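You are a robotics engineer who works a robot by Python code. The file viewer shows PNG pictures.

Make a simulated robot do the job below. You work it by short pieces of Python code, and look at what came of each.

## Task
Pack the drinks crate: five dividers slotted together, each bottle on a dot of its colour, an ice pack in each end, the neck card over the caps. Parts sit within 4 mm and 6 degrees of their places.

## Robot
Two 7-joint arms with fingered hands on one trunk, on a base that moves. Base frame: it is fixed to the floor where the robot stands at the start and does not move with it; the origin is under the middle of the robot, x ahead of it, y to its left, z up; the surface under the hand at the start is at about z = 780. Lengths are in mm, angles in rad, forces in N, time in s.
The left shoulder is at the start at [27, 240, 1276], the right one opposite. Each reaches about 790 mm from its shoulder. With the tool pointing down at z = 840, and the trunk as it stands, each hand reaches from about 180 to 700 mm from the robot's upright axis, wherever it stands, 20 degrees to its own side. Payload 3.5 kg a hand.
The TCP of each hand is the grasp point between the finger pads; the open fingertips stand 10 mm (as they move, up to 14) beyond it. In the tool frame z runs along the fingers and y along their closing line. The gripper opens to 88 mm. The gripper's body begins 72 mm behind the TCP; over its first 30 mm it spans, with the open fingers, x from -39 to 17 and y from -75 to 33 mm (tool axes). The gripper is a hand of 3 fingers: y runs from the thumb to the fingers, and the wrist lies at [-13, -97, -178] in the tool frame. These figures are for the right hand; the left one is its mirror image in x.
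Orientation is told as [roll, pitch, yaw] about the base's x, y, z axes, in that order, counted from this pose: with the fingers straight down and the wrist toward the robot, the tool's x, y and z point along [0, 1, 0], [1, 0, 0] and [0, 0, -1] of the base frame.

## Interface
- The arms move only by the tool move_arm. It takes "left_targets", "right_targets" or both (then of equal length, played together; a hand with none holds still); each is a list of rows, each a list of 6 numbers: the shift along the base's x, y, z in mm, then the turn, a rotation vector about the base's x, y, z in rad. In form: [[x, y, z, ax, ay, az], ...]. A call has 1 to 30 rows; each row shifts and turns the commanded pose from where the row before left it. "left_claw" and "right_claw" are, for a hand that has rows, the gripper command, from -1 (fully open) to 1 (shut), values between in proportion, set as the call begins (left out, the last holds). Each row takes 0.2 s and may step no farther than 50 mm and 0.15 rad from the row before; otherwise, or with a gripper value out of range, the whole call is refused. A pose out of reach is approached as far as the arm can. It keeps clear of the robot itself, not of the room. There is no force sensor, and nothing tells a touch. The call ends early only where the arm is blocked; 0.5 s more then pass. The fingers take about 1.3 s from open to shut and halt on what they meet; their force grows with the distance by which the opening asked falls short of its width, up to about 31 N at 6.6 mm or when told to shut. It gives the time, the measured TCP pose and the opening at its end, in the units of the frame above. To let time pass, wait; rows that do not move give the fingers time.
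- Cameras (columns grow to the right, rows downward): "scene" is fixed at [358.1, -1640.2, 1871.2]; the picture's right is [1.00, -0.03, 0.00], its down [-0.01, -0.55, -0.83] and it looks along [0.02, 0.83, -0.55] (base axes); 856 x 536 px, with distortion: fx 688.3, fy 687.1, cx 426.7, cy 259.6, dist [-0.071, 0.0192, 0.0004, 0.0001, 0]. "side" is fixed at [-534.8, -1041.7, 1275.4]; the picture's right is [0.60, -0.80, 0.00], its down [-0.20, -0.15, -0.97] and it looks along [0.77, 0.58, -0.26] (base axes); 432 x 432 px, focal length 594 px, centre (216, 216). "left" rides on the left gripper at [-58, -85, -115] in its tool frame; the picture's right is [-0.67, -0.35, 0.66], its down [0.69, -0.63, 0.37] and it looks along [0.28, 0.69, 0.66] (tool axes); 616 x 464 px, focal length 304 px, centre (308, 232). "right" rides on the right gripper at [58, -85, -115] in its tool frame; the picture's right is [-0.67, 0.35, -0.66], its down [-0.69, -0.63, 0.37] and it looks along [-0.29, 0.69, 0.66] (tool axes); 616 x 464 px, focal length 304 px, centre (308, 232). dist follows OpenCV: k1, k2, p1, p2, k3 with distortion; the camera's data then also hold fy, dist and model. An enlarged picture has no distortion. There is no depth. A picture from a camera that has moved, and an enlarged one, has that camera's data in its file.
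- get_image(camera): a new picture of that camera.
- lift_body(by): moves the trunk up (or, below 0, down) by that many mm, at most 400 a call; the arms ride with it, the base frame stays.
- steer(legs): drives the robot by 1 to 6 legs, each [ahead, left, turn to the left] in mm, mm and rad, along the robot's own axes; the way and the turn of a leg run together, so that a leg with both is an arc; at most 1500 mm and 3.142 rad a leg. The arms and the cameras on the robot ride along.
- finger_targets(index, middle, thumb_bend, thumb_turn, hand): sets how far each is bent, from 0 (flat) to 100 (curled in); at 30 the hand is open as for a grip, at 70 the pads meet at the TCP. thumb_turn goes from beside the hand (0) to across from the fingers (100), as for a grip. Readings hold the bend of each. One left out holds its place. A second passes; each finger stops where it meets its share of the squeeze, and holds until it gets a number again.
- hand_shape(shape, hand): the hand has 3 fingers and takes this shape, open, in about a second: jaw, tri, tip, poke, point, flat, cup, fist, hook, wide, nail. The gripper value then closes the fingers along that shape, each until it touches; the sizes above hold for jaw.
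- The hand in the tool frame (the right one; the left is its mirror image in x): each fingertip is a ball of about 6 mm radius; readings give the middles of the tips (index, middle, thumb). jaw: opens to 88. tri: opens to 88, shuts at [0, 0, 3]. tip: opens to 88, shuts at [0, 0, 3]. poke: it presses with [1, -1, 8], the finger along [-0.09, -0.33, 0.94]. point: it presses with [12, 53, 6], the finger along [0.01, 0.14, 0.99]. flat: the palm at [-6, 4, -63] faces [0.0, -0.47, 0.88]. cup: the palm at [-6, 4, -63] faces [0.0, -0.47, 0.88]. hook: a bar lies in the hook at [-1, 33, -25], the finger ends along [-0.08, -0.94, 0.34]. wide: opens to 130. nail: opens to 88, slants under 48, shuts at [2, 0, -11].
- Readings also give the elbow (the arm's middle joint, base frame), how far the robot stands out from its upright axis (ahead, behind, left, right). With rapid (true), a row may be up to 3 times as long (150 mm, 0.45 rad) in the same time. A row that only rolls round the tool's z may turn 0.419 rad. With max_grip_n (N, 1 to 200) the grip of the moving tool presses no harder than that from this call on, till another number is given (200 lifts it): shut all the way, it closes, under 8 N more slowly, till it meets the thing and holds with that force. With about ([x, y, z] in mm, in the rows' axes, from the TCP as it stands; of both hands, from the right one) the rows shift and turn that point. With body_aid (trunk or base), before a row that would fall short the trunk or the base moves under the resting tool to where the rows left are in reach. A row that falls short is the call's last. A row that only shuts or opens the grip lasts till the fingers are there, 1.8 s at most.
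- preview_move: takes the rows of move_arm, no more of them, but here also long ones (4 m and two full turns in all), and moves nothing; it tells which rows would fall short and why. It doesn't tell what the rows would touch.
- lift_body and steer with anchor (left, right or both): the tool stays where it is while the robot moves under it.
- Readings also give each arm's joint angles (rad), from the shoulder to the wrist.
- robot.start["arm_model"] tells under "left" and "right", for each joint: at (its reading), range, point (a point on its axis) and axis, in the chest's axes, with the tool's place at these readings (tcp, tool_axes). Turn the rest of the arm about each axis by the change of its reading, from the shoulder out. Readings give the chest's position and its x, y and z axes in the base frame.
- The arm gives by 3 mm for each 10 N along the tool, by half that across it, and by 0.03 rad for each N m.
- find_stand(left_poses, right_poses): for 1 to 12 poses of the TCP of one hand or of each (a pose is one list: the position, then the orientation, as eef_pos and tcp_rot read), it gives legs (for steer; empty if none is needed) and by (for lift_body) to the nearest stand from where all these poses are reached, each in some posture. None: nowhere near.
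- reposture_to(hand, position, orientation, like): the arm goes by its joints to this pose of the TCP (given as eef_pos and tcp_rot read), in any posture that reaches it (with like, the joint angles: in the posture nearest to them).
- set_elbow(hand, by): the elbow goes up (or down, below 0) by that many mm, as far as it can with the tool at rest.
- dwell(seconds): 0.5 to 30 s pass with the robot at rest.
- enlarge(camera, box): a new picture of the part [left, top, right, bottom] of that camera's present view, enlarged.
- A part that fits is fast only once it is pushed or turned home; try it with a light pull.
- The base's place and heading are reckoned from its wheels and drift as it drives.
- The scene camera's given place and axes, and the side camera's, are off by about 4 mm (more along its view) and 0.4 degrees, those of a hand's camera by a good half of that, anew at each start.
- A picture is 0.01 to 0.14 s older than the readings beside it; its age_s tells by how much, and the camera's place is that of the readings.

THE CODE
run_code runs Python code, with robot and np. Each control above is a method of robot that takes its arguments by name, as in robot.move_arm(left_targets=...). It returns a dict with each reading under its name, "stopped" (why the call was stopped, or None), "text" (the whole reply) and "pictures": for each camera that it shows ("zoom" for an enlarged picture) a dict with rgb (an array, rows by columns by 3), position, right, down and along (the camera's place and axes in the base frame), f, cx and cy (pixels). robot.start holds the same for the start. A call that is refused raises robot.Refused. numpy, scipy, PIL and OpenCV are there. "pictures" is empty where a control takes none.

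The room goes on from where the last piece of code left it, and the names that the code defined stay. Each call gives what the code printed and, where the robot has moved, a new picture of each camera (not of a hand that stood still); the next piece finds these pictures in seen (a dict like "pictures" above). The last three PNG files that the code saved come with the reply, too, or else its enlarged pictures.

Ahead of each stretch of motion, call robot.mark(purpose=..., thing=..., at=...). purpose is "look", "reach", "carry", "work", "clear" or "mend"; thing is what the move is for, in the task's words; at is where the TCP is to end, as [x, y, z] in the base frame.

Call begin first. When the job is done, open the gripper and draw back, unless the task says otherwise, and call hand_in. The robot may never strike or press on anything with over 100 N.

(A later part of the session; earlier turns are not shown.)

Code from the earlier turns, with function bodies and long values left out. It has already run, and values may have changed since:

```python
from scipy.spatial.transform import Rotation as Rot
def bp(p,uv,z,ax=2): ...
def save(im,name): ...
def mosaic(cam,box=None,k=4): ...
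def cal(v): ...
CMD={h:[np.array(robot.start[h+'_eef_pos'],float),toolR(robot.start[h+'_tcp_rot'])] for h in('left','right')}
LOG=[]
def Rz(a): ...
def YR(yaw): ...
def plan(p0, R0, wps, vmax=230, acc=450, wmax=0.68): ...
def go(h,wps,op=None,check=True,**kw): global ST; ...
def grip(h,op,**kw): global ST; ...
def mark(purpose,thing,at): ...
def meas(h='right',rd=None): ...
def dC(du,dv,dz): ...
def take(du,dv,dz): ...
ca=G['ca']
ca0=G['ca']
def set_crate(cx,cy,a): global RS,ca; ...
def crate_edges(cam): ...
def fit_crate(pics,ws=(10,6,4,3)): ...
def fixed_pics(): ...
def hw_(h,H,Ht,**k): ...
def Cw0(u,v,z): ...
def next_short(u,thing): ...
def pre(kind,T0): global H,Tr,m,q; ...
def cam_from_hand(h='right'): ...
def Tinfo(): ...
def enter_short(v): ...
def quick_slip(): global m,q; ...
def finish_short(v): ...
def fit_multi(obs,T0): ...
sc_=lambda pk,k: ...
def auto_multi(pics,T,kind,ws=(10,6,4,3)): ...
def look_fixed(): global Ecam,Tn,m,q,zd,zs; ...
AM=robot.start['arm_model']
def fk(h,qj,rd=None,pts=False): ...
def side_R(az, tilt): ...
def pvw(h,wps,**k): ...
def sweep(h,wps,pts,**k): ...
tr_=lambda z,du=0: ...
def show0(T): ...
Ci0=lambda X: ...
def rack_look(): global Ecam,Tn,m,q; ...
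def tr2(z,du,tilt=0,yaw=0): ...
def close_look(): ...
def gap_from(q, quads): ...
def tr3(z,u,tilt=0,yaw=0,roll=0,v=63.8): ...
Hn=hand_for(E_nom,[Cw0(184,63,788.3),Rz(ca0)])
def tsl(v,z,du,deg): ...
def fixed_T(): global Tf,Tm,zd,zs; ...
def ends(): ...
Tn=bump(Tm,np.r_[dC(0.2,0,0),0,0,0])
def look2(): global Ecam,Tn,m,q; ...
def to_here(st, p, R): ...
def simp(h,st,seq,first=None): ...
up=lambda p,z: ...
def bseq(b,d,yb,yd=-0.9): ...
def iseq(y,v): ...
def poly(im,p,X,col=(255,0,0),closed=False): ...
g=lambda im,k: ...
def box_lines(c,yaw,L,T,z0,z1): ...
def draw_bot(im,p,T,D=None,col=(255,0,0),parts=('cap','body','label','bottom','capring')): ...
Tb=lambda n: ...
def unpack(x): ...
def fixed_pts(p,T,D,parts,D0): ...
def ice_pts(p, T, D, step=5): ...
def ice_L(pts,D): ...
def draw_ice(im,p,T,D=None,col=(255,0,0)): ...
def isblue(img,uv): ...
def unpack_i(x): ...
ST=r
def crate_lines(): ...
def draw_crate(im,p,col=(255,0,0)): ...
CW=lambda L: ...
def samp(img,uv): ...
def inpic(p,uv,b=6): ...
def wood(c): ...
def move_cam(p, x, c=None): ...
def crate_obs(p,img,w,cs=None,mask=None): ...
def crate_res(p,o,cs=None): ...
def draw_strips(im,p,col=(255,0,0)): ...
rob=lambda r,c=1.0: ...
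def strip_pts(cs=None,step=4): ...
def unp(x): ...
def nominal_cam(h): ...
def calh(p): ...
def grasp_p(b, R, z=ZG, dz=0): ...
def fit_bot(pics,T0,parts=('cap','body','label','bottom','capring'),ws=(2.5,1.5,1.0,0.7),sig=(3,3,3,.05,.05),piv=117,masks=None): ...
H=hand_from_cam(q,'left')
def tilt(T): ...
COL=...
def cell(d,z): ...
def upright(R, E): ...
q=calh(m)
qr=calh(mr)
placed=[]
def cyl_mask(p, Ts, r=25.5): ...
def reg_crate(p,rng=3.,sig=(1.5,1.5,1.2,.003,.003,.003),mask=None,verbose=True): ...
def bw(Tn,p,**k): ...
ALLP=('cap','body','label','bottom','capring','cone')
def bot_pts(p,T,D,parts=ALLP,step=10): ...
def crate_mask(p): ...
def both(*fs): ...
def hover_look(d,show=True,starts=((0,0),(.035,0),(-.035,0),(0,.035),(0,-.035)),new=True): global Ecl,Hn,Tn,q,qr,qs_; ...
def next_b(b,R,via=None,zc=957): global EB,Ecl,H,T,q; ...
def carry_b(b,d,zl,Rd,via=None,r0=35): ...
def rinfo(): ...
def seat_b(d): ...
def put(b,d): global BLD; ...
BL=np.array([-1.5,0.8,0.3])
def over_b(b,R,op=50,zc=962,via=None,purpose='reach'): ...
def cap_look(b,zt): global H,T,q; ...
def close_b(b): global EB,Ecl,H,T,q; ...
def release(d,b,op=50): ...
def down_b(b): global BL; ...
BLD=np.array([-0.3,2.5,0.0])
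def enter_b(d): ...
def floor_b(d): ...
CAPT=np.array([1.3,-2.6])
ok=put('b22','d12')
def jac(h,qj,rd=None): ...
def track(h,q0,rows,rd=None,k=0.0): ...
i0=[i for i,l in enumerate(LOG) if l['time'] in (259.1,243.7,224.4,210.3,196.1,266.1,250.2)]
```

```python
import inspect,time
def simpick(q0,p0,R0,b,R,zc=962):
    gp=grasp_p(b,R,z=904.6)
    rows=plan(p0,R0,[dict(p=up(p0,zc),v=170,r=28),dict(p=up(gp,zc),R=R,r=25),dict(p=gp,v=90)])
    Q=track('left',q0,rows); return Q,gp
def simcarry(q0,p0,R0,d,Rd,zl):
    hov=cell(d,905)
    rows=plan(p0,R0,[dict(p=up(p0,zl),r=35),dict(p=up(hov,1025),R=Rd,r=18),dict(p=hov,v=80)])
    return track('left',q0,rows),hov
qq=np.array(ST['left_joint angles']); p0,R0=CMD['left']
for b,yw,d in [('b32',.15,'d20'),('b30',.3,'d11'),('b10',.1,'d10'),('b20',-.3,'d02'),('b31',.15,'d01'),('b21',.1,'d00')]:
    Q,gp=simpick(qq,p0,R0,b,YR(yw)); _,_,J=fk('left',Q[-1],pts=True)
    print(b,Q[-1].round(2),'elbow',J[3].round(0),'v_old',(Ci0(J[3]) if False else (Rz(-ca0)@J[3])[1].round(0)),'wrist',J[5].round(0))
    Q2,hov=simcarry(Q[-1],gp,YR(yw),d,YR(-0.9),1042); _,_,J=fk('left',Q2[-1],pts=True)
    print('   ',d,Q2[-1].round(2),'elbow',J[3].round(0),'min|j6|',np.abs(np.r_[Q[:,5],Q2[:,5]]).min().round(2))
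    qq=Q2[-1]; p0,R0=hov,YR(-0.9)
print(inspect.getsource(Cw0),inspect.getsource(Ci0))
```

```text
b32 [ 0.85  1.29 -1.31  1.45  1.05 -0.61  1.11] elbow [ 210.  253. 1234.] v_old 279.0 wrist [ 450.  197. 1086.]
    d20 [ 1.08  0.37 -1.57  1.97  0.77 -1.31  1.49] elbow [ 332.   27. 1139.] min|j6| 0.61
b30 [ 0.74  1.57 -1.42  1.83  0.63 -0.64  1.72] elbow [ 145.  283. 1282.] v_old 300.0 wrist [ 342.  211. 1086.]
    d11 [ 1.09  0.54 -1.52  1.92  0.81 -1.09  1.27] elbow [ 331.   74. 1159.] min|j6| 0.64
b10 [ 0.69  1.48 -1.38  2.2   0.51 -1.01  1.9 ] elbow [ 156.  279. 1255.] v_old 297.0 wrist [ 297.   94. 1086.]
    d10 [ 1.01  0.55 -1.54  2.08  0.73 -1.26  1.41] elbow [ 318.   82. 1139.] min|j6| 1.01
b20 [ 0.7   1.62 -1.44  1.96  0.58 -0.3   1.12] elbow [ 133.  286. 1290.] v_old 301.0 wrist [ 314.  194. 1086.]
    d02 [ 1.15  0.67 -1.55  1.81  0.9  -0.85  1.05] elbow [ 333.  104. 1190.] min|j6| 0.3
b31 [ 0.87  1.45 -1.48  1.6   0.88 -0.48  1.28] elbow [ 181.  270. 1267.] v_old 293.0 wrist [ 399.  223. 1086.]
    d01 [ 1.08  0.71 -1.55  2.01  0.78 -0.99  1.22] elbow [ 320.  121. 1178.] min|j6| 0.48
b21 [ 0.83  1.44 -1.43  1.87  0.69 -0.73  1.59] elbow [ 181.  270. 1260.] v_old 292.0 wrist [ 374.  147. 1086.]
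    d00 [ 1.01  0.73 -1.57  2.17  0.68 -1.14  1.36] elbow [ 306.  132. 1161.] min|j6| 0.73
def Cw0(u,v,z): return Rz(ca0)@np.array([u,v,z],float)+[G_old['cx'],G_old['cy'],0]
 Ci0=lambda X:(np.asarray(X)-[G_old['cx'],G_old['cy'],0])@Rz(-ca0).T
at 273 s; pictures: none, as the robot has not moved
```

```python
def null_move(h,q0,dz,rd=None):
    qj=np.array(q0,float); p,R,J0=fk(h,qj,rd,pts=True); z0=J0[3][2]
    for it in range(400):
        pc,Rc,J=jac(h,qj,rd); n=np.linalg.svd(J)[2][-1]
        e0=fk(h,qj,rd,pts=True)[2][3][2]; e1=fk(h,qj+1e-3*n,rd,pts=True)[2][3][2]
        if abs(e0-z0-dz)<1: break
        s=np.sign((e1-e0)*(z0+dz-e0)); qj=qj+0.005*s*n+np.linalg.pinv(J)@np.r_[(p-pc)/300,Rot.from_matrix(R@Rc.T).as_rotvec()]
    return qj
for dz in (0,-40,-80):
    qq=null_move('left',ST['left_joint angles'],dz); p0,R0=CMD['left']; print('dz',dz,qq.round(2))
    for b,yw,d in [('b32',.15,'d20'),('b30',.3,'d11'),('b10',.1,'d10'),('b20',-.3,'d02'),('b31',.15,'d01'),('b21',.1,'d00')]:
        Q,gp=simpick(qq,p0,R0,b,YR(yw)); _,_,J=fk('left',Q[-1],pts=True)
        Q2,hov=simcarry(Q[-1],gp,YR(yw),d,YR(-0.9),1042); _,_,J2=fk('left',Q2[-1],pts=True)
        print('  ',b,Q[-1].round(2),'elbow uvz',Ci0(J[3]).round(0),'|',Q2[-1].round(2),J2[3].round(0),'min|j6|',np.abs(np.r_[Q[:,5],Q2[:,5]]).min().round(2))
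        qq=Q2[-1]; p0,R0=hov,YR(-0.9)
p=robot.get_image(camera='scene')['pictures']['scene']; save(g(p['rgb'],1.2),'a.png')
```

```text
dz 0 [ 1.09  0.49 -1.44  1.73  0.89 -1.02  1.07]
   b32 [ 0.85  1.29 -1.31  1.45  1.05 -0.61  1.11] elbow uvz [-253.  542. 1234.] | [ 1.08  0.37 -1.57  1.97  0.77 -1.31  1.49] [ 332.   27. 1139.] min|j6| 0.61
   b30 [ 0.74  1.57 -1.42  1.83  0.63 -0.64  1.72] elbow uvz [-322.  563. 1282.] | [ 1.09  0.54 -1.52  1.92  0.81 -1.09  1.27] [ 331.   74. 1159.] min|j6| 0.64
   b10 [ 0.69  1.48 -1.38  2.2   0.51 -1.01  1.9 ] elbow uvz [-310.  560. 1255.] | [ 1.01  0.55 -1.54  2.08  0.73 -1.26  1.41] [ 318.   82. 1139.] min|j6| 1.01
   b20 [ 0.7   1.62 -1.44  1.96  0.58 -0.3   1.12] elbow uvz [-334.  564. 1290.] | [ 1.15  0.67 -1.55  1.81  0.9  -0.85  1.05] [ 333.  104. 1190.] min|j6| 0.3
   b31 [ 0.87  1.45 -1.48  1.6   0.88 -0.48  1.28] elbow uvz [-284.  555. 1267.] | [ 1.08  0.71 -1.55  2.01  0.78 -0.99  1.22] [ 320.  121. 1178.] min|j6| 0.48
   b21 [ 0.83  1.44 -1.43  1.87  0.69 -0.73  1.59] elbow uvz [-285.  555. 1260.] | [ 1.01  0.73 -1.57  2.17  0.68 -1.14  1.36] [ 306.  132. 1161.] min|j6| 0.73
dz -40 [ 0.94  0.45 -1.27  1.73  0.91 -1.14  0.93]
   b32 [ 0.65  1.23 -0.98  1.45  1.08 -0.74  0.98] elbow uvz [-271.  540. 1201.] | [ 0.92  0.36 -1.44  1.97  0.77 -1.39  1.35] [ 306.   35. 1102.] min|j6| 0.74
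   b30 [ 0.51  1.55 -1.13  1.83  0.72 -0.69  1.58] elbow uvz [-338.  564. 1263.] | [ 0.93  0.52 -1.36  1.92  0.84 -1.19  1.13] [ 308.   80. 1122.] min|j6| 0.69
   b10 [ 0.46  1.44 -1.1   2.19  0.58 -1.04  1.77] elbow uvz [-331.  560. 1232.] | [ 0.86  0.53 -1.4   2.08  0.76 -1.33  1.27] [ 292.   89. 1105.] min|j6| 1.04
   b20 [ 0.52  1.6  -1.21  1.96  0.75 -0.34  0.94] elbow uvz [-346.  565. 1277.] | [ 0.99  0.65 -1.35  1.81  0.95 -0.97  0.9 ] [ 312.  111. 1151.] min|j6| 0.34
   b31 [ 0.67  1.43 -1.19  1.6   0.97 -0.57  1.13] elbow uvz [-301.  557. 1245.] | [ 0.91  0.69 -1.37  2.    0.84 -1.09  1.06] [ 295.  128. 1139.] min|j6| 0.57
   b21 [ 0.62  1.4  -1.14  1.86  0.77 -0.8   1.44] elbow uvz [-303.  556. 1234.] | [ 0.84  0.72 -1.4   2.17  0.74 -1.22  1.19] [ 277.  140. 1124.] min|j6| 0.8
dz -80 [ 0.78  0.38 -1.08  1.72  0.9  -1.27  0.78]
   b32 [ 0.45  1.09 -0.59  1.44  1.07 -0.93  0.82] elbow uvz [-288.  527. 1152.] | [ 0.78  0.33 -1.31  1.96  0.76 -1.46  1.21] [ 276.   37. 1068.] min|j6| 0.93
   b30 [ 0.25  1.47 -0.78  1.82  0.81 -0.78  1.41] elbow uvz [-359.  562. 1234.] | [ 0.8   0.48 -1.22  1.92  0.85 -1.28  1.  ] [ 282.   78. 1088.] min|j6| 0.78
   b10 [ 0.23  1.36 -0.81  2.18  0.65 -1.1   1.61] elbow uvz [-356.  555. 1200.] | [ 0.74  0.5  -1.29  2.08  0.77 -1.4   1.15] [ 267.   89. 1077.] min|j6| 1.1
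   b20 [ 0.33  1.57 -0.97  1.95  0.9  -0.4   0.77] elbow uvz [-360.  565. 1262.] | [ 0.86  0.61 -1.2   1.81  0.98 -1.08  0.79] [ 293.  110. 1120.] min|j6| 0.4
   b31 [ 0.49  1.37 -0.92  1.59  1.03 -0.66  1.01] elbow uvz [-316.  556. 1220.] | [ 0.79  0.66 -1.23  2.    0.87 -1.18  0.94] [ 274.  127. 1108.] min|j6| 0.66
   b21 [ 0.44  1.34 -0.9   1.86  0.83 -0.87  1.32] elbow uvz [-319.  554. 1208.] | [ 0.71  0.69 -1.27  2.17  0.77 -1.28  1.08] [ 254.  140. 1097.] min|j6| 0.87
at 273 s; pictures: a.png
```

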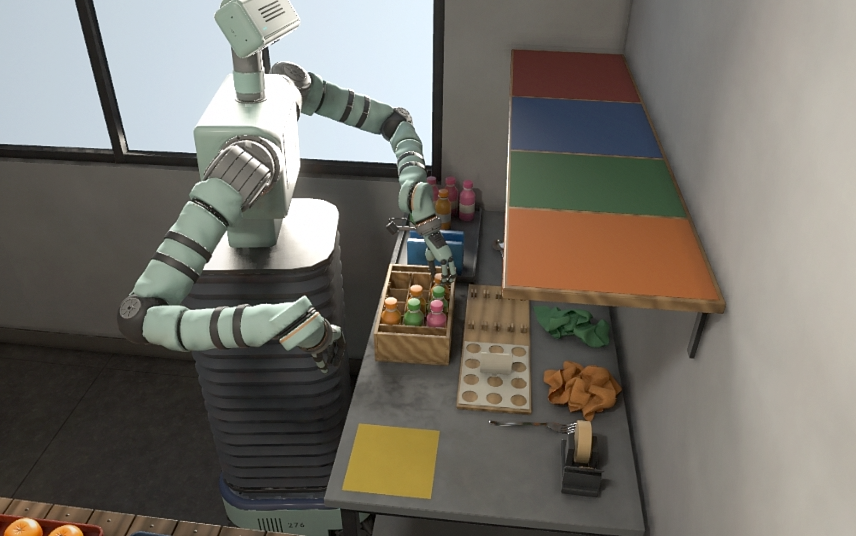

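```python
ps=cal(mosaic('scene',[200,0,460,190],3))
def bpv(p,uv,v):
    X0=bp(p,uv,0.); X1=bp(p,uv,1000.); a,b=Ci0(X0),Ci0(X1); t=(v-a[1])/(b[1]-a[1]); return a+(b-a)*t
im=g(ps['rgb'],1.3).copy()
for u in (-400,-350,-300,-250,-200):
    im=poly(im,ps,[Cw0(u,641,900),Cw0(u,641,1500)]) if poly(im,ps,[Cw0(u,641,900),Cw0(u,641,1500)]) is not None else im
for z in (1200,1300):
    poly(im,ps,[Cw0(-400,641,z),Cw0(-200,641,z)])
save(im,'a.png')
pl=robot.get_image(camera='side')['pictures']['side']; save(g(pl['rgb'],1.2),'b.png')
```

```text
at 273 s; pictures: a.png, b.png
```

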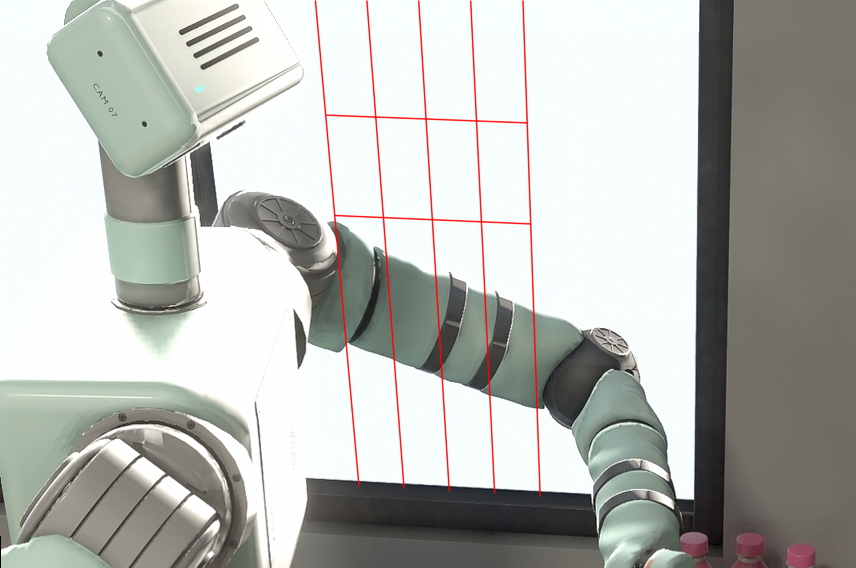

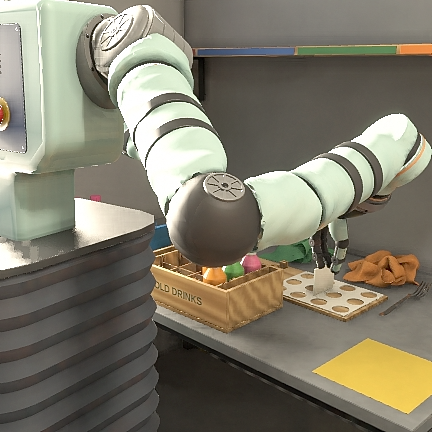

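```python
release('d12','b22'); over_b('b32',YR(0.15),op=None); down_b('b32'); close_b('b32')
```

```text
left t 274.6 stopped None pos [ 441.  -301.2  907.1] crate [ 52.57  21.94 907.1 ] err [-0.99  1.84  0.69] rot err mrad [ 3.43 -4.03  0.19] open 51.3
  tips [[-6.6, 30.8, 3.8], [9.0, 31.2, 3.5], [0.1, -32.4, 2.4]]
left t 278.1 stopped None pos [554.  196.3 930.1] crate [107.92 529.1  930.1 ] err [1.37 2.38 0.29] rot err mrad [ 3.36  4.55 -0.01] open 51.3
[213.4, 253.5, 1246.7] [0.885, 1.323, -1.299, 1.492, 1.124, -0.67, 1.089] [577.0, 241.0, 566.0, 586.0]
  cap in tool [ 1.6 -4.4 29.5] 184 205 true hand-cmd [0.8 2.1 1.4] open 51.3
left t 279.2 stopped None pos [550.  194.  903.9] crate [104.21 526.36 903.9 ] err [-0.45  1.13  1.01] rot err mrad [ 3.06  6.53 -0.01] open 51.3
  cap in tool [ 2.8 -1.3  1.3] 163 193 true hand-cmd [-0.2  1.6  0.2] open 51.3
left t 281.1 stopped None pos [550.2 194.  904.1] crate [104.41 526.38 904.1 ] err [-0.25  1.13  1.21] rot err mrad [ 3.36  4.55 -0.01] open 19.2
  tips [[-5.2, 14.6, 4.3], [8.7, 17.5, 3.7], [0.0, -19.6, 3.1]]
  gripped: tilt [-0.46 -0.17] 166 189 cap in tool [ 3.4 -2.4  0.9]
at 281 s; pictures: scene, left, side, b.png
```

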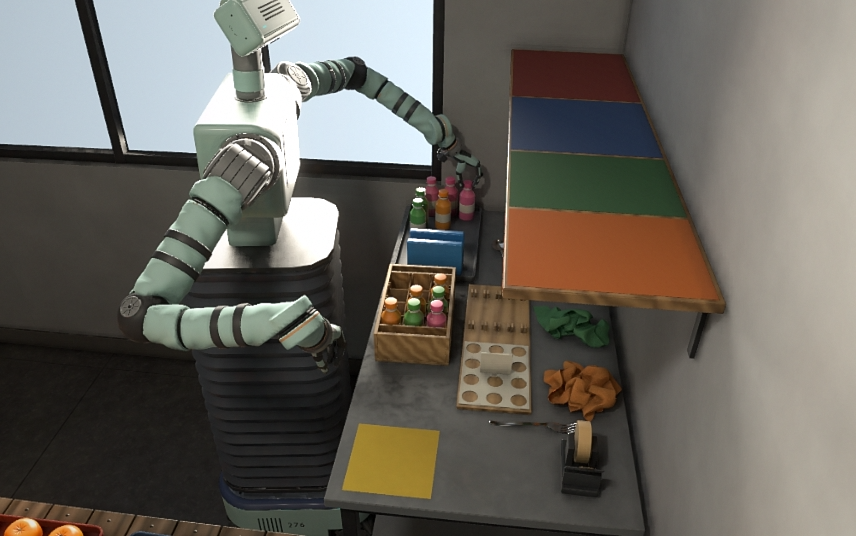

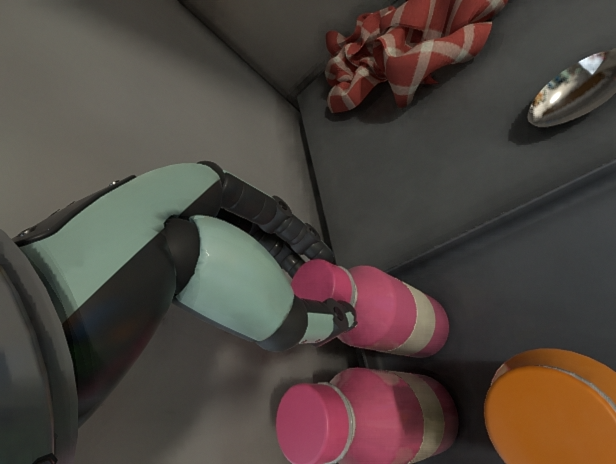

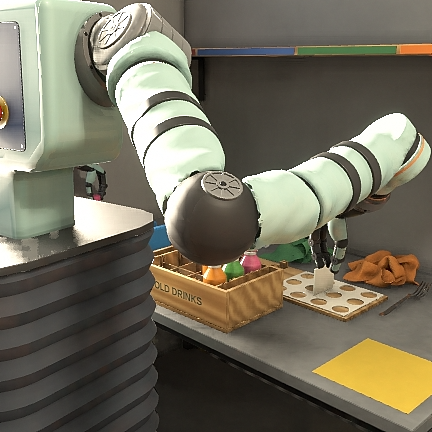

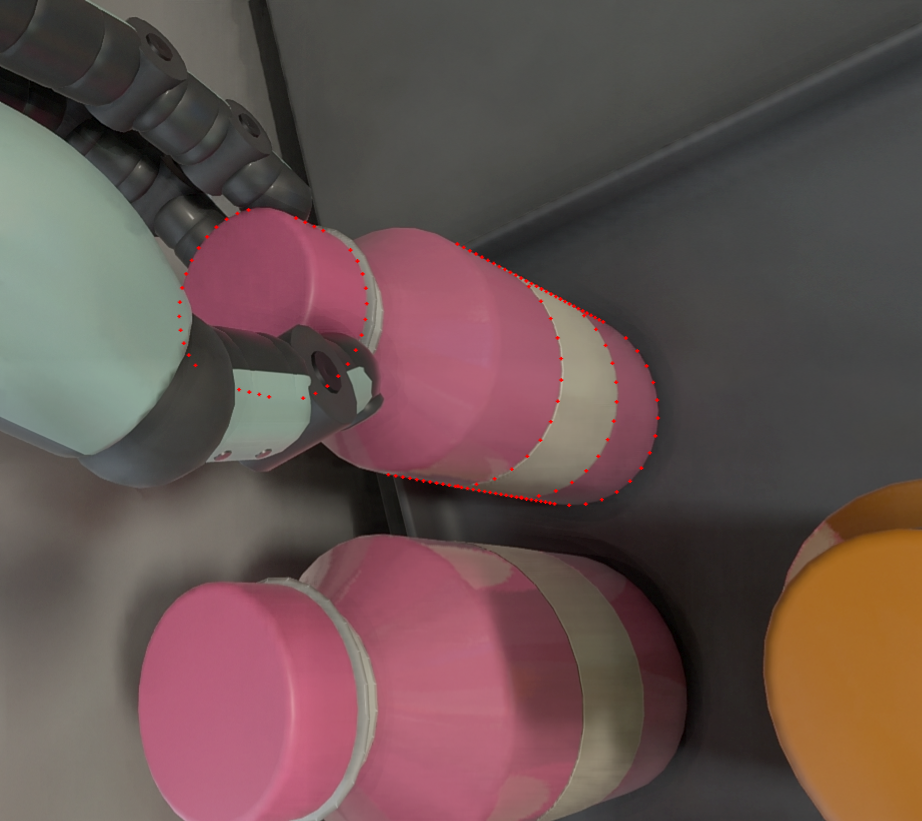

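```python
carry_b('b32','d20',1040,YR(-0.9)); ok=put('b32','d20'); print(ok)
```

```text
left t 285.8 stopped None pos [ 328.7 -340.   988.8] crate [-54.55 -29.45 988.8 ] err [-1.46  2.92  0.15] rot err mrad [ 0.33 -2.    3.95] open 19.1
[355.1, 18.1, 1194.2] [1.253, 0.4, -1.459, 2.107, 1.037, -1.473, 1.587]
  left reg shift [-0.8 -0.9 -0.8] mrad [-1.7  1.8  1.7] inl 274 of 326
  right reg shift [-0.5  1.  -0.8] mrad [-0.3  0.8 -0.7] inl 229 of 252
  fit [421, 416, 422, 416, 399] 573 bottom off the cell [ -2.6  -1.2 870.4] tilt [1.79 1.25] hand-cmd [-0.2  2.2 -1.4] cap in tool [ 4.3 -2.4  0.1] tips [[-5.3, 14.0, 2.6], [8.7, 17.5, 3.7], [-0.4, -18.0, 3.0]]
  hand turn error (deg, crate axes) [ 0.02 -0.09  0.12] axis in tool [ 2.59 -0.2 ]
left t 287.4 stopped None pos [ 328.6 -339.7  956.8] crate [-54.69 -29.16 956.8 ] err [-0.44  4.52  0.6 ] rot err mrad [ 6.9  -1.21  1.64] open 19.1
  left reg shift [-1.1 -1.3  0. ] mrad [-1.6  0.6  0. ] inl 266 of 319
  right reg shift [-0.1  1.2 -0.8] mrad [-0.   1.4 -0.3] inl 227 of 269
  fit [337, 338, 346] 467 bottom off the cell [ -0.1   0.7 839. ] tilt [0.68 0.37] hand-cmd [ 1.   3.5 -0.1] cap in tool [ 4.5 -2.4  0.3] tips [[-5.3, 14.0, 2.6], [8.7, 17.5, 3.7], [-0.4, -18.0, 3.0]]
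  hand turn error (deg, crate axes) [ 0.29 -0.07  0.13] axis in tool [ 3.5  -0.18]
left t 288.6 stopped None pos [ 326.4 -342.2  909.9] crate [-56.59 -31.9  909.9 ] err [-1.73  4.    0.48] rot err mrad [ 3.75 -3.81  3.64] open 20.2
  left reg shift [-0.7 -0.2 -0.2] mrad [-0.9  2.1  1.8] inl 196 of 214
  right reg shift [ 0.1  1.2 -1. ] mrad [-0.   1.4  0. ] inl 249 of 274
  fit [178, 179, 180] 274 bottom off the cell [ -0.9   0.  792.4] tilt [ 0.24 -0.2 ] hand-cmd [0.1 3.3 0.2] cap in tool [ 4.7 -2.8  0.4] tips [[-5.2, 12.7, 2.9], [8.7, 17.5, 3.7], [1.4, -18.0, 2.2]]
  hand turn error (deg, crate axes) [ 0.06 -0.09  0.15] axis in tool [3.38 0.3 ]
left t 289.5 stopped None pos [ 327.3 -342.8  907.2] crate [-55.63 -32.39 907.2 ] err [-1.76  3.53  1.23] rot err mrad [ 2.97 -4.43  3.65] open 20.3
  left reg shift [ 0.4 -1.7  0.2] mrad [-2.1  0.3  0.9] inl 186 of 202
  right reg shift [ 0.1  1.2 -1. ] mrad [-0.   1.4  0.1] inl 270 of 292
  fit [174, 174, 171] 252 bottom off the cell [  2.    0.8 789.2] tilt [-0.39 -0.51] hand-cmd [0.9 3.2 0.3] cap in tool [ 4.8 -3.   0.3] tips [[-5.2, 12.7, 2.9], [9.4, 16.1, 2.5], [1.4, -18.0, 2.2]]
  hand turn error (deg, crate axes) [ 0.08 -0.07  0.16] axis in tool [2.72 0.05]
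False
at 289 s; pictures: scene, left, side, a.png
```

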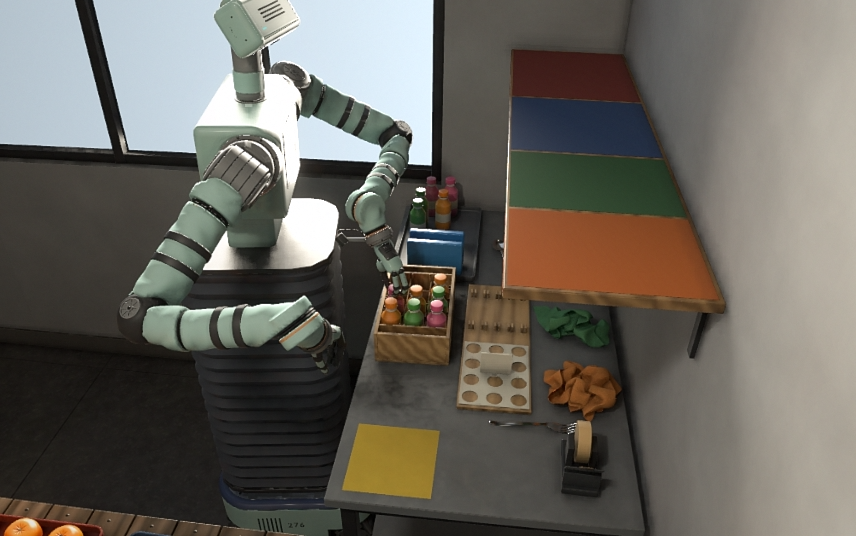

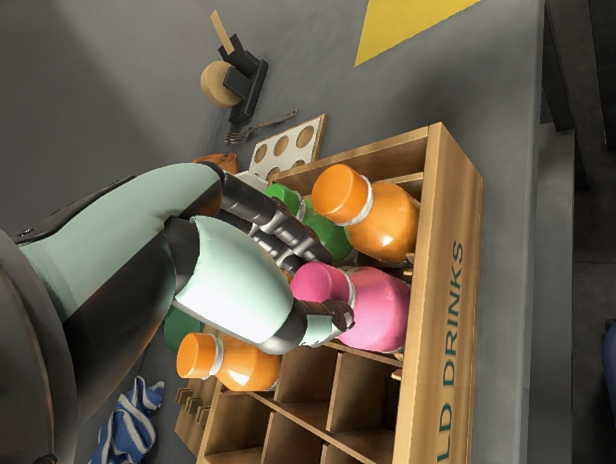

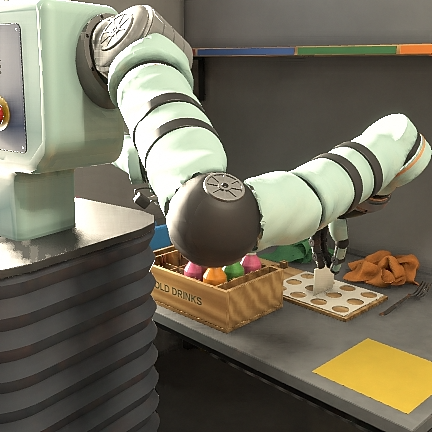

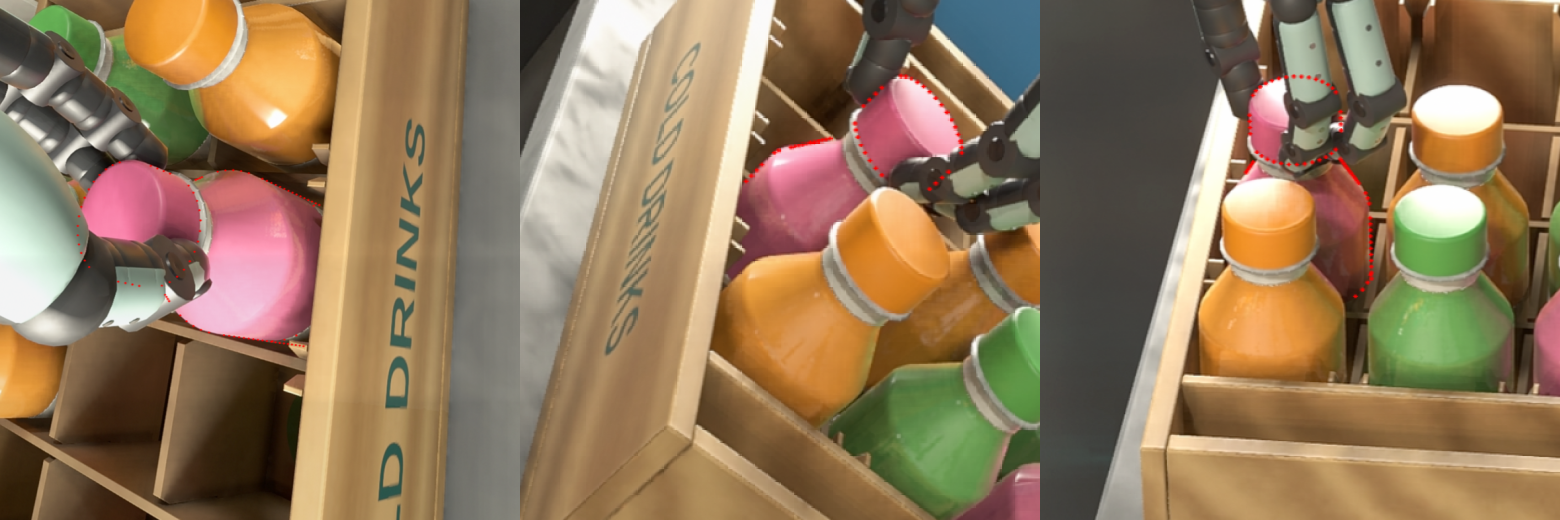

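```python
others=[t for n,t in placed]; pics=[q,qr,qs_]; mk=[both(cyl_mask(p,others,23.5),crate_mask(p)) for p in pics]
c=Tn[0]+100*Tn[1][:,2]
for sel in ([0,1,2],[0],[1],[2],[1,2]):
    T2,n1,n2=fit_bot([pics[i] for i in sel],[np.array([c[0],c[1],789.3]),np.eye(3)],parts=ALLP,ws=(2,1.2,0.7),sig=(3,3,.3,.0003,.0003),masks=[mk[i] for i in sel]); print(sel,(Rz(-ca)@(T2[0]-cell('d20',0))).round(1),n1,n2)
```

```text
[0, 1, 2] [  1.4   0.  789.1] 146 252
[0] [  1.3   0.  789.2] 58 106
[1] [  1.3  -0.5 789.4] 48 60
[2] [  1.4  -0.5 789.3] 50 88
[1, 2] [  1.3  -0.5 789.4] 100 147
at 289 s; pictures: none, as the robot has not moved
```

```python
Tn=[T2[0].copy(),np.eye(3)]
release('d20','b32',op=47); over_b('b30',YR(0.45),op=None); down_b('b30'); close_b('b30')
```

```text
left t 290.9 stopped None pos [ 327.3 -342.8  907. ] crate [-55.63 -32.39 907.  ] err [-1.76  3.53  1.03] rot err mrad [ 2.97 -4.43  3.65] open 46.3
  tips [[-5.5, 28.9, 3.0], [9.2, 29.8, 3.6], [0.2, -30.3, 2.3]]
left t 295.5 stopped None pos [443.8 226.  930.7] crate [ -4.95 546.   930.7 ] err [0.81 2.67 1.04] rot err mrad [ 9.9   4.78 -0.  ] open 46.5
[148.5, 279.1, 1295.7] [0.829, 1.602, -1.443, 1.901, 0.768, -0.827, 1.838] [463.0, 241.0, 598.0, 585.0]
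  cap in tool [-0.3 -5.7 28.3] 183 200 true hand-cmd [1.6 4.6 0.3] open 46.5
left t 296.7 stopped None pos [438.6 222.  904.3] crate [ -9.66 541.43 904.3 ] err [-1.94  2.46  0.34] rot err mrad [ 9.9   4.78 -0.  ] open 46.5
  cap in tool [1.8 0.2 2.5] 169 196 true hand-cmd [-0.5  4.   0.3] open 46.5
left t 298.2 stopped None pos [438.6 221.7 904.5] crate [ -9.62 541.13 904.5 ] err [-1.94  2.16  0.54] rot err mrad [ 9.9   4.78 -0.  ] open 22.2
  tips [[-5.4, 17.0, 2.6], [8.8, 17.7, 3.0], [-0.4, -19.1, 1.5]]
  gripped: tilt [-1.08 -0.68] 159 183 cap in tool [ 2.  -2.5  2.2]
at 298 s; pictures: scene, left, side, b.png
```

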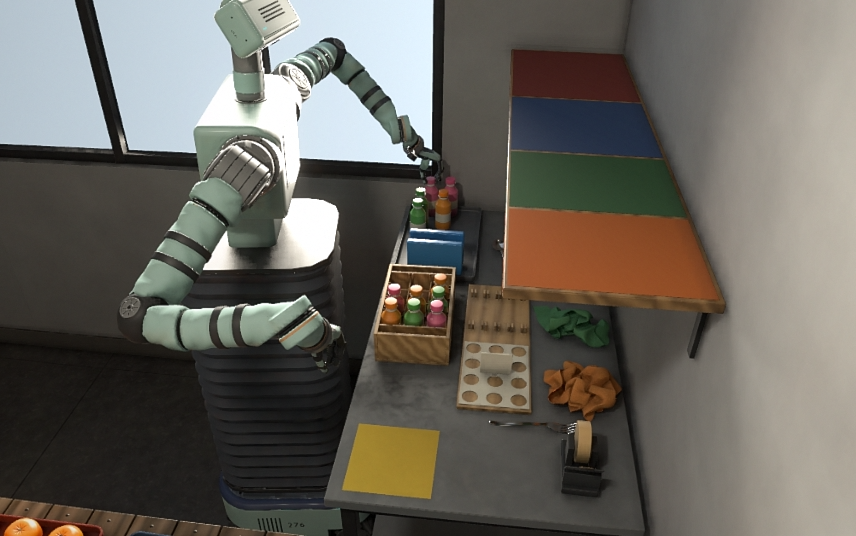

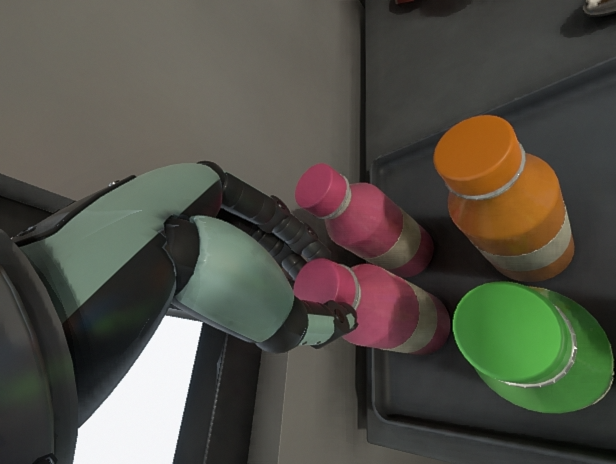

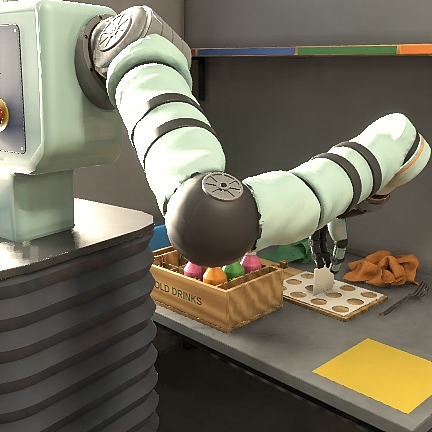

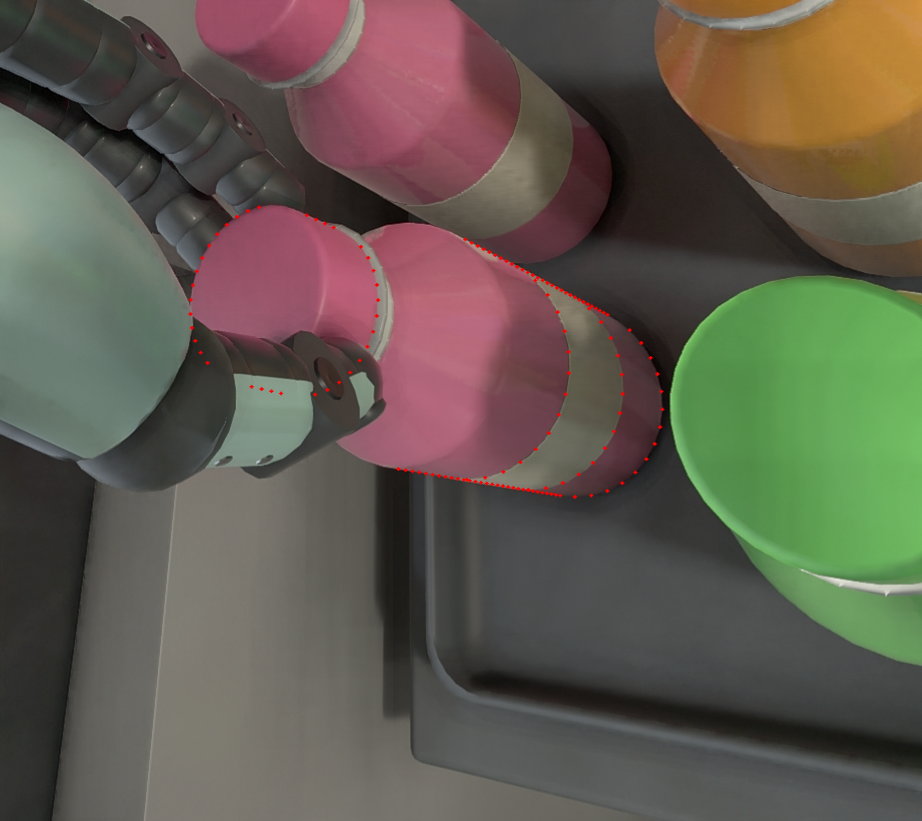

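```python
carry_b('b30','d11',1050,YR(-0.9),r0=28); ok=put('b30','d11'); print(ok)
```

```text
left t 303.0 stopped None pos [ 385.9 -292.8  991.7] crate [ -3.13  23.98 991.7 ] err [-4.25  3.23  1.75] rot err mrad [ 5.85 -2.7   0.75] open 20.6
[355.6, 72.4, 1216.9] [1.276, 0.59, -1.447, 2.061, 1.082, -1.253, 1.344]
  left reg shift [-0.6 -1.7  0.3] mrad [-1.7  2.1  1.6] inl 261 of 296
  right reg shift [-0.1  0.8 -1. ] mrad [-1.3  1.1  2.2] inl 251 of 275
  fit [429, 436, 428, 428, 427] 561 bottom off the cell [ -4.8   0.9 871.1] tilt [ 2.06 -0.12] hand-cmd [-1.7  2.  -0.3] cap in tool [ 2.6 -2.3  1.8] tips [[-4.7, 14.9, 3.2], [9.2, 15.7, 3.4], [-0.1, -17.9, 1.6]]
  hand turn error (deg, crate axes) [0.15 0.01 0.  ] axis in tool [2.   0.11]
left t 304.5 stopped None pos [ 388.  -295.9  960.1] crate [ -0.69  21.14 960.1 ] err [-1.    1.49  3.09] rot err mrad [ 3.82 -1.9  -0.33] open 20.0
  left reg shift [-0.7 -0.3  0.9] mrad [-0.8 -0.6 -0.3] inl 235 of 254
  right reg shift [-0.4  0.6 -1. ] mrad [-1.4  1.   1.8] inl 253 of 269
  fit [338, 337, 337] 465 bottom off the cell [  0.1  -1.8 839.1] tilt [-0.46  0.69] hand-cmd [-0.5  2.   0.7] cap in tool [ 2.4 -2.9  1.8] tips [[-4.7, 14.9, 3.2], [9.3, 16.8, 3.0], [-0.2, -19.3, 2.9]]
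  hand turn error (deg, crate axes) [ 0.19 -0.02  0.03] axis in tool [ 2.21 -0.71]
left t 305.8 stopped None pos [ 387.5 -294.   912.1] crate [ -1.4   22.97 912.1 ] err [-2.89  3.73  1.91] rot err mrad [ 3.67 -3.58 -1.4 ] open 20.5
  left reg shift [-0.2  0.2 -0.3] mrad [-1.   2.2  2.8] inl 193 of 231
  right reg shift [-0.5  0.7 -1. ] mrad [-1.5  0.8  1.8] inl 277 of 294
  fit [219, 212, 218] 299 bottom off the cell [  2.2   1.3 792.3] tilt [-0.59 -0.38] hand-cmd [-0.2  3.   0.8] cap in tool [ 2.7 -2.8  1.9] tips [[-4.7, 14.9, 3.2], [9.0, 16.6, 3.2], [-0.2, -18.8, 2.4]]
  hand turn error (deg, crate axes) [ 0.09 -0.24  0.03] axis in tool [ 1.61 -0.63]
left t 306.5 stopped None pos [ 386.7 -294.2  909.5] crate [ -2.17  22.68 909.5 ] err [-1.3   4.61  2.57] rot err mrad [ 3.19 -7.79  0.58] open 20.5
  left reg shift [-0.4 -1.9 -0.2] mrad [-2.3  1.8  1.3] inl 192 of 226
  right reg shift [-0.6  0.6 -1.1] mrad [-1.4  0.7  1.7] inl 275 of 294
  fit [199, 205, 202] 297 bottom off the cell [  0.7   1.  789.6] tilt [-0.83 -0.6 ] hand-cmd [0.1 3.5 1.5] cap in tool [ 2.7 -2.9  1.9] tips [[-4.7, 14.9, 3.2], [9.0, 16.6, 3.2], [-0.2, -18.8, 2.4]]
  hand turn error (deg, crate axes) [ 0.06 -0.16  0.05] axis in tool [ 1.2  -0.69]
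True
at 307 s; pictures: scene, left, side, a.png
```

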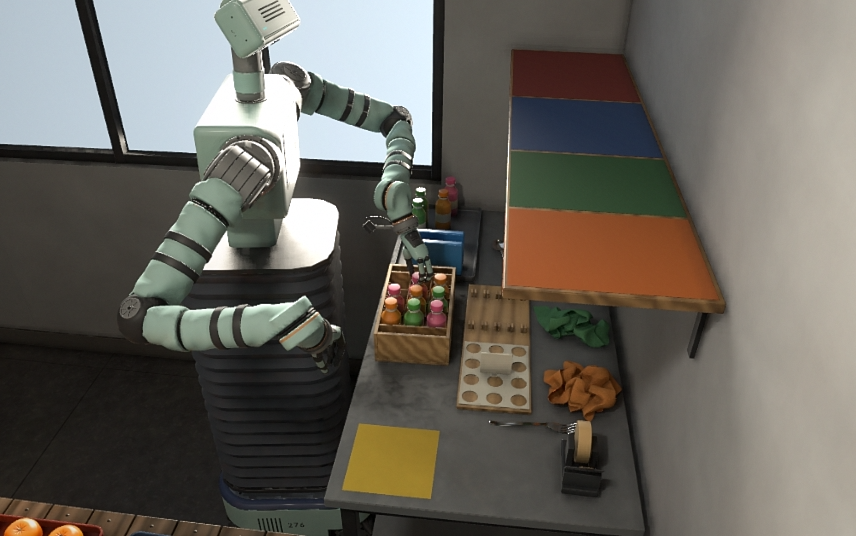

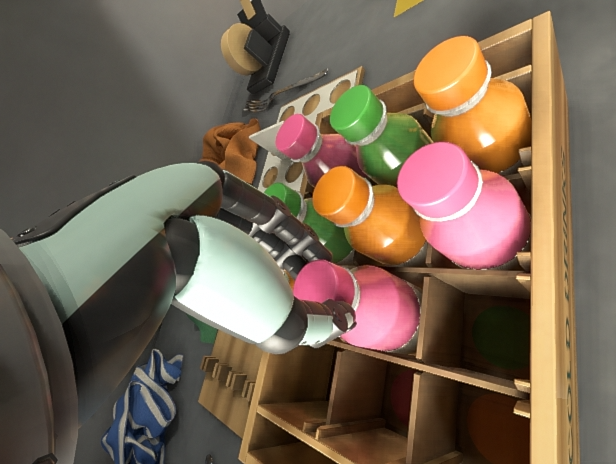

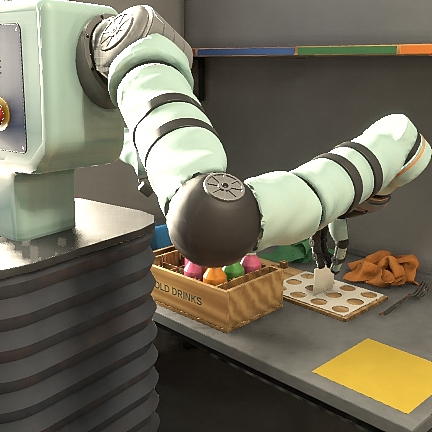

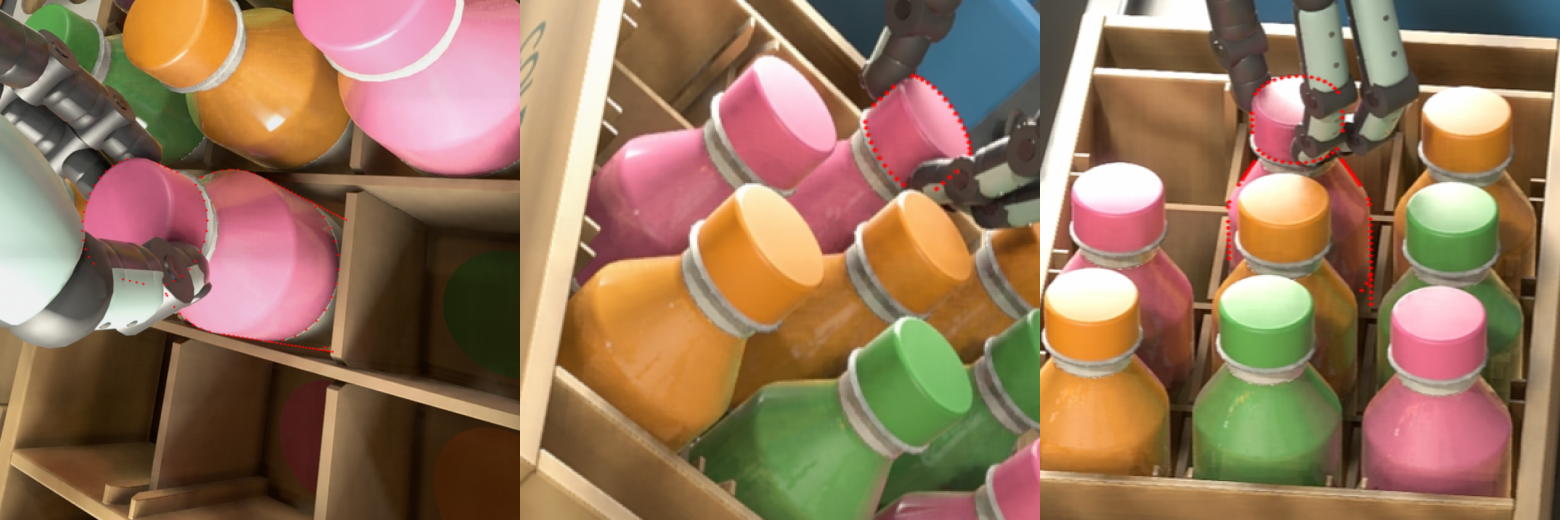

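```python
release('d11','b30'); over_b('b10',YR(-0.2),op=None); down_b('b10'); close_b('b10')
```

```text
left t 307.9 stopped None pos [ 386.5 -294.3  909.4] crate [ -2.36  22.56 909.4 ] err [-1.5   4.51  2.47] rot err mrad [ 1.31 -5.44 -2.39] open 48.6
  tips [[-5.0, 30.9, 4.1], [8.8, 30.9, 3.9], [0.0, -31.6, 2.6]]
left t 311.5 stopped None pos [398.5  85.3 929.6] crate [-33.86 401.04 929.6 ] err [0.12 1.01 0.07] rot err mrad [3.14 0.39 1.  ] open 49.4
[149.4, 282.1, 1280.9] [0.766, 1.578, -1.415, 2.197, 0.546, -0.693, 1.499] [425.0, 241.0, 602.0, 586.0]
  cap in tool [ 2.4 -4.  27.8] 168 202 true hand-cmd [ 0.2  1.2 -0. ] open 49.4
left t 312.5 stopped None pos [396.8  86.1 904.7] crate [-35.64 401.64 904.7 ] err [-0.25  1.54  0.39] rot err mrad [ 1.18  0.78 -1.  ] open 49.4
  cap in tool [ 1.6 -2.   2.6] 164 200 true hand-cmd [-0.1  2.1 -0.1] open 49.4
left t 314.4 stopped None pos [396.9  85.9 904.3] crate [-35.52 401.45 904.3 ] err [-0.15  1.34 -0.01] rot err mrad [ 3.14  0.38 -1.  ] open 21.0
  tips [[-6.2, 14.6, 3.8], [8.6, 15.1, 2.5], [0.1, -18.9, 2.8]]
  gripped: tilt [-0.18 -0.13] 165 191 cap in tool [ 1.5 -3.1  1.6]
at 314 s; pictures: scene, left, side, b.png
```

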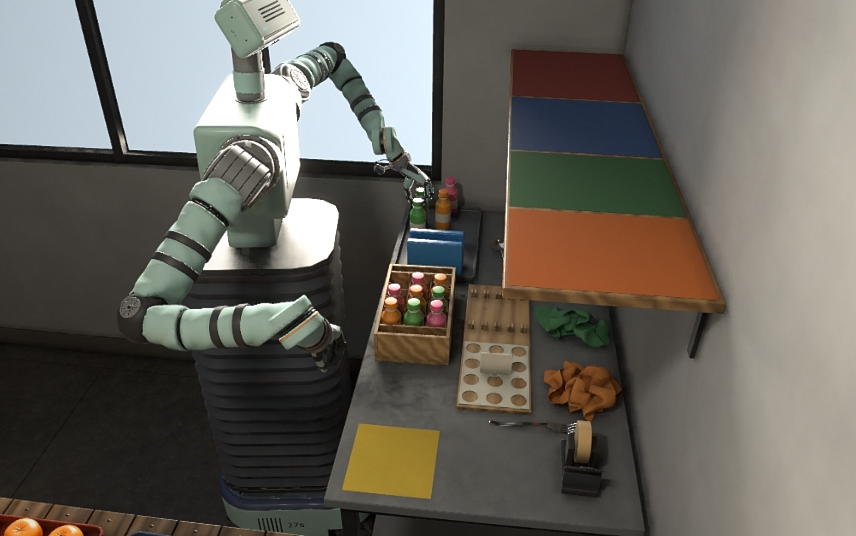

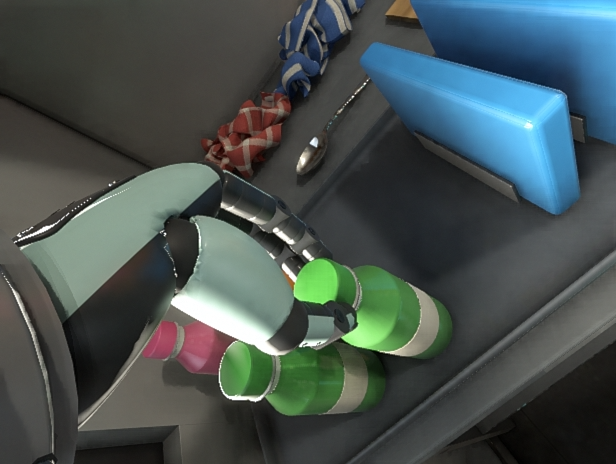

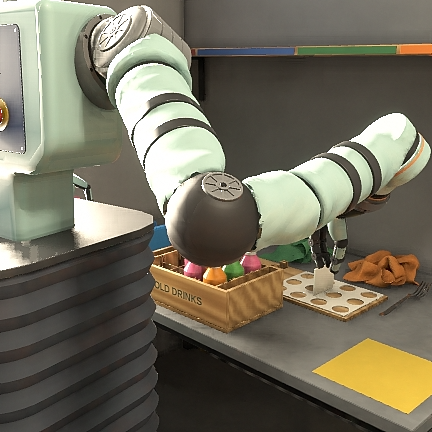

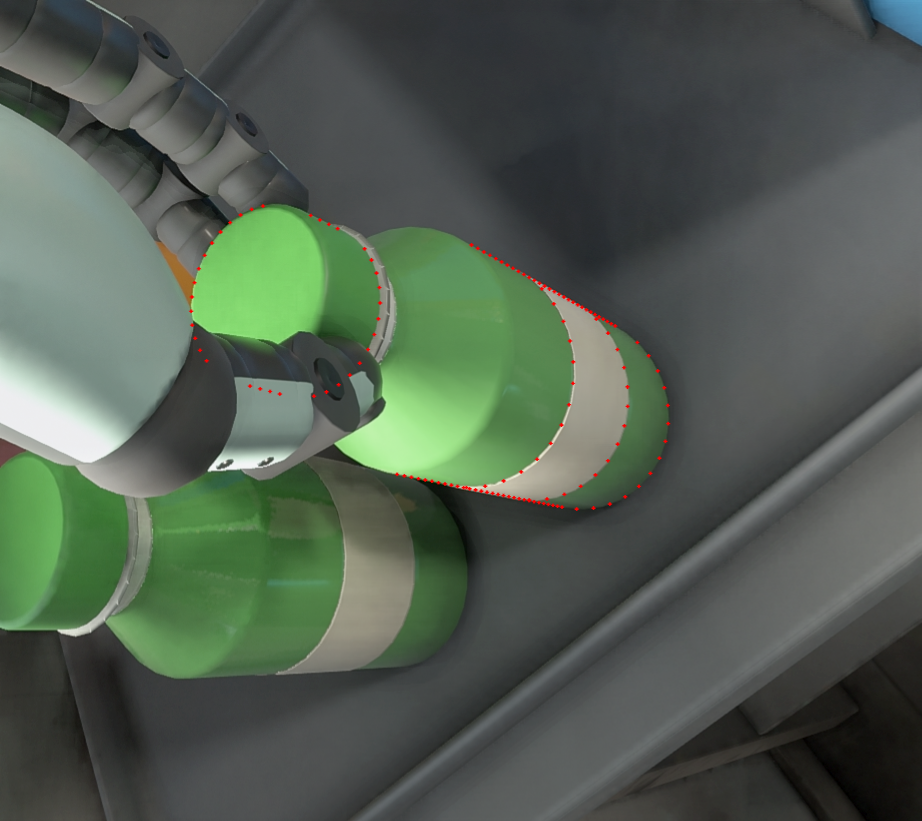

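```python
carry_b('b10','d10',1023,YR(-0.9)); ok=put('b10','d10'); print(ok)
```

```text
left t 318.4 stopped None pos [ 336.7 -285.3  990.7] crate [-52.86  25.8  990.7 ] err [-1.47  4.75  1.3 ] rot err mrad [ 2.98 -6.34  2.99] open 19.6
[348.6, 74.1, 1201.8] [1.215, 0.59, -1.47, 2.234, 0.988, -1.395, 1.524]
  left reg shift [ 0.1 -1.  -0.8] mrad [-1.2  2.   0.4] inl 289 of 313
  right reg shift [-0.4  2.9 -0.5] mrad [-1.9  0.9  0.2] inl 170 of 236
  fit [419, 416, 418, 418, 416] 569 bottom off the cell [  1.3   1.4 869.7] tilt [-0.2   0.07] hand-cmd [ 0.2  2.4 -1.3] cap in tool [ 1.9 -3.5  1.5] tips [[-5.3, 13.7, 3.3], [9.7, 15.2, 2.3], [0.5, -18.7, 2.8]]
  hand turn error (deg, crate axes) [ 0.08 -0.25  0.12] axis in tool [ 0.15 -0.23]
left t 319.9 stopped None pos [ 334.7 -287.9  959.1] crate [-54.55  22.99 959.1 ] err [-2.74  3.78  1.37] rot err mrad [ 5.04 -1.63  0.97] open 19.6
  left reg shift [-0.4 -0.2 -0.6] mrad [-1.8  2.9  0.2] inl 244 of 263
  right reg shift [-0.4  2.8 -0.5] mrad [-1.7  1.1  0.2] inl 172 of 239
  fit [307, 306, 304] 479 bottom off the cell [ -0.2   0.7 839.4] tilt [ 0.36 -0.03] hand-cmd [ 0.3  2.9 -0.2] cap in tool [ 2.2 -3.6  1.1] tips [[-5.3, 13.7, 3.3], [9.7, 15.2, 2.3], [1.0, -19.1, 2.6]]
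  hand turn error (deg, crate axes) [0.1  0.06 0.08] axis in tool [ 0.19 -0.18]
left t 321.0 stopped None pos [ 335.5 -292.2  911. ] crate [-53.27  18.81 911.  ] err [-1.89  0.75  0.37] rot err mrad [ 4.23 -0.9   0.98] open 19.6
  left reg shift [-1.4 -0.1  0.4] mrad [-0.3  1.5  2. ] inl 171 of 178
  right reg shift [-0.9  0.5 -0.7] mrad [0.3 1.3 0.1] inl 238 of 260
  fit [185, 177, 186] 276 bottom off the cell [  0.5  -2.  791.4] tilt [0.46 0.14] hand-cmd [ 0.9  1.8 -0.9] cap in tool [ 2.3 -3.4  1.3] tips [[-5.3, 13.7, 3.3], [9.7, 15.2, 2.3], [0.6, -18.6, 2.7]]
  hand turn error (deg, crate axes) [ 0.22 -0.02  0.1 ] axis in tool [0.75 0.02]
left t 321.8 stopped None pos [ 336.7 -288.6  909.1] crate [-52.49  22.53 909.1 ] err [-0.44  2.3   0.9 ] rot err mrad [ 4.23 -0.9   0.98] open 19.6
  left reg shift [-1.2 -0.3 -0.8] mrad [-0.9  2.8  0.1] inl 163 of 173
  right reg shift [-0.8  0.4 -0.7] mrad [0.2 1.3 0.3] inl 239 of 259
  fit [159, 171, 173] 263 bottom off the cell [  1.4   1.7 789.5] tilt [ 0.23 -0.12] hand-cmd [ 1.9  2.8 -0.3] cap in tool [ 2.3 -3.4  1.4] tips [[-5.3, 13.7, 3.3], [9.7, 15.2, 2.3], [0.6, -18.6, 2.7]]
  hand turn error (deg, crate axes) [0.24 0.   0.11] axis in tool [0.4 0. ]
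False
at 322 s; pictures: scene, left, side, a.png
```

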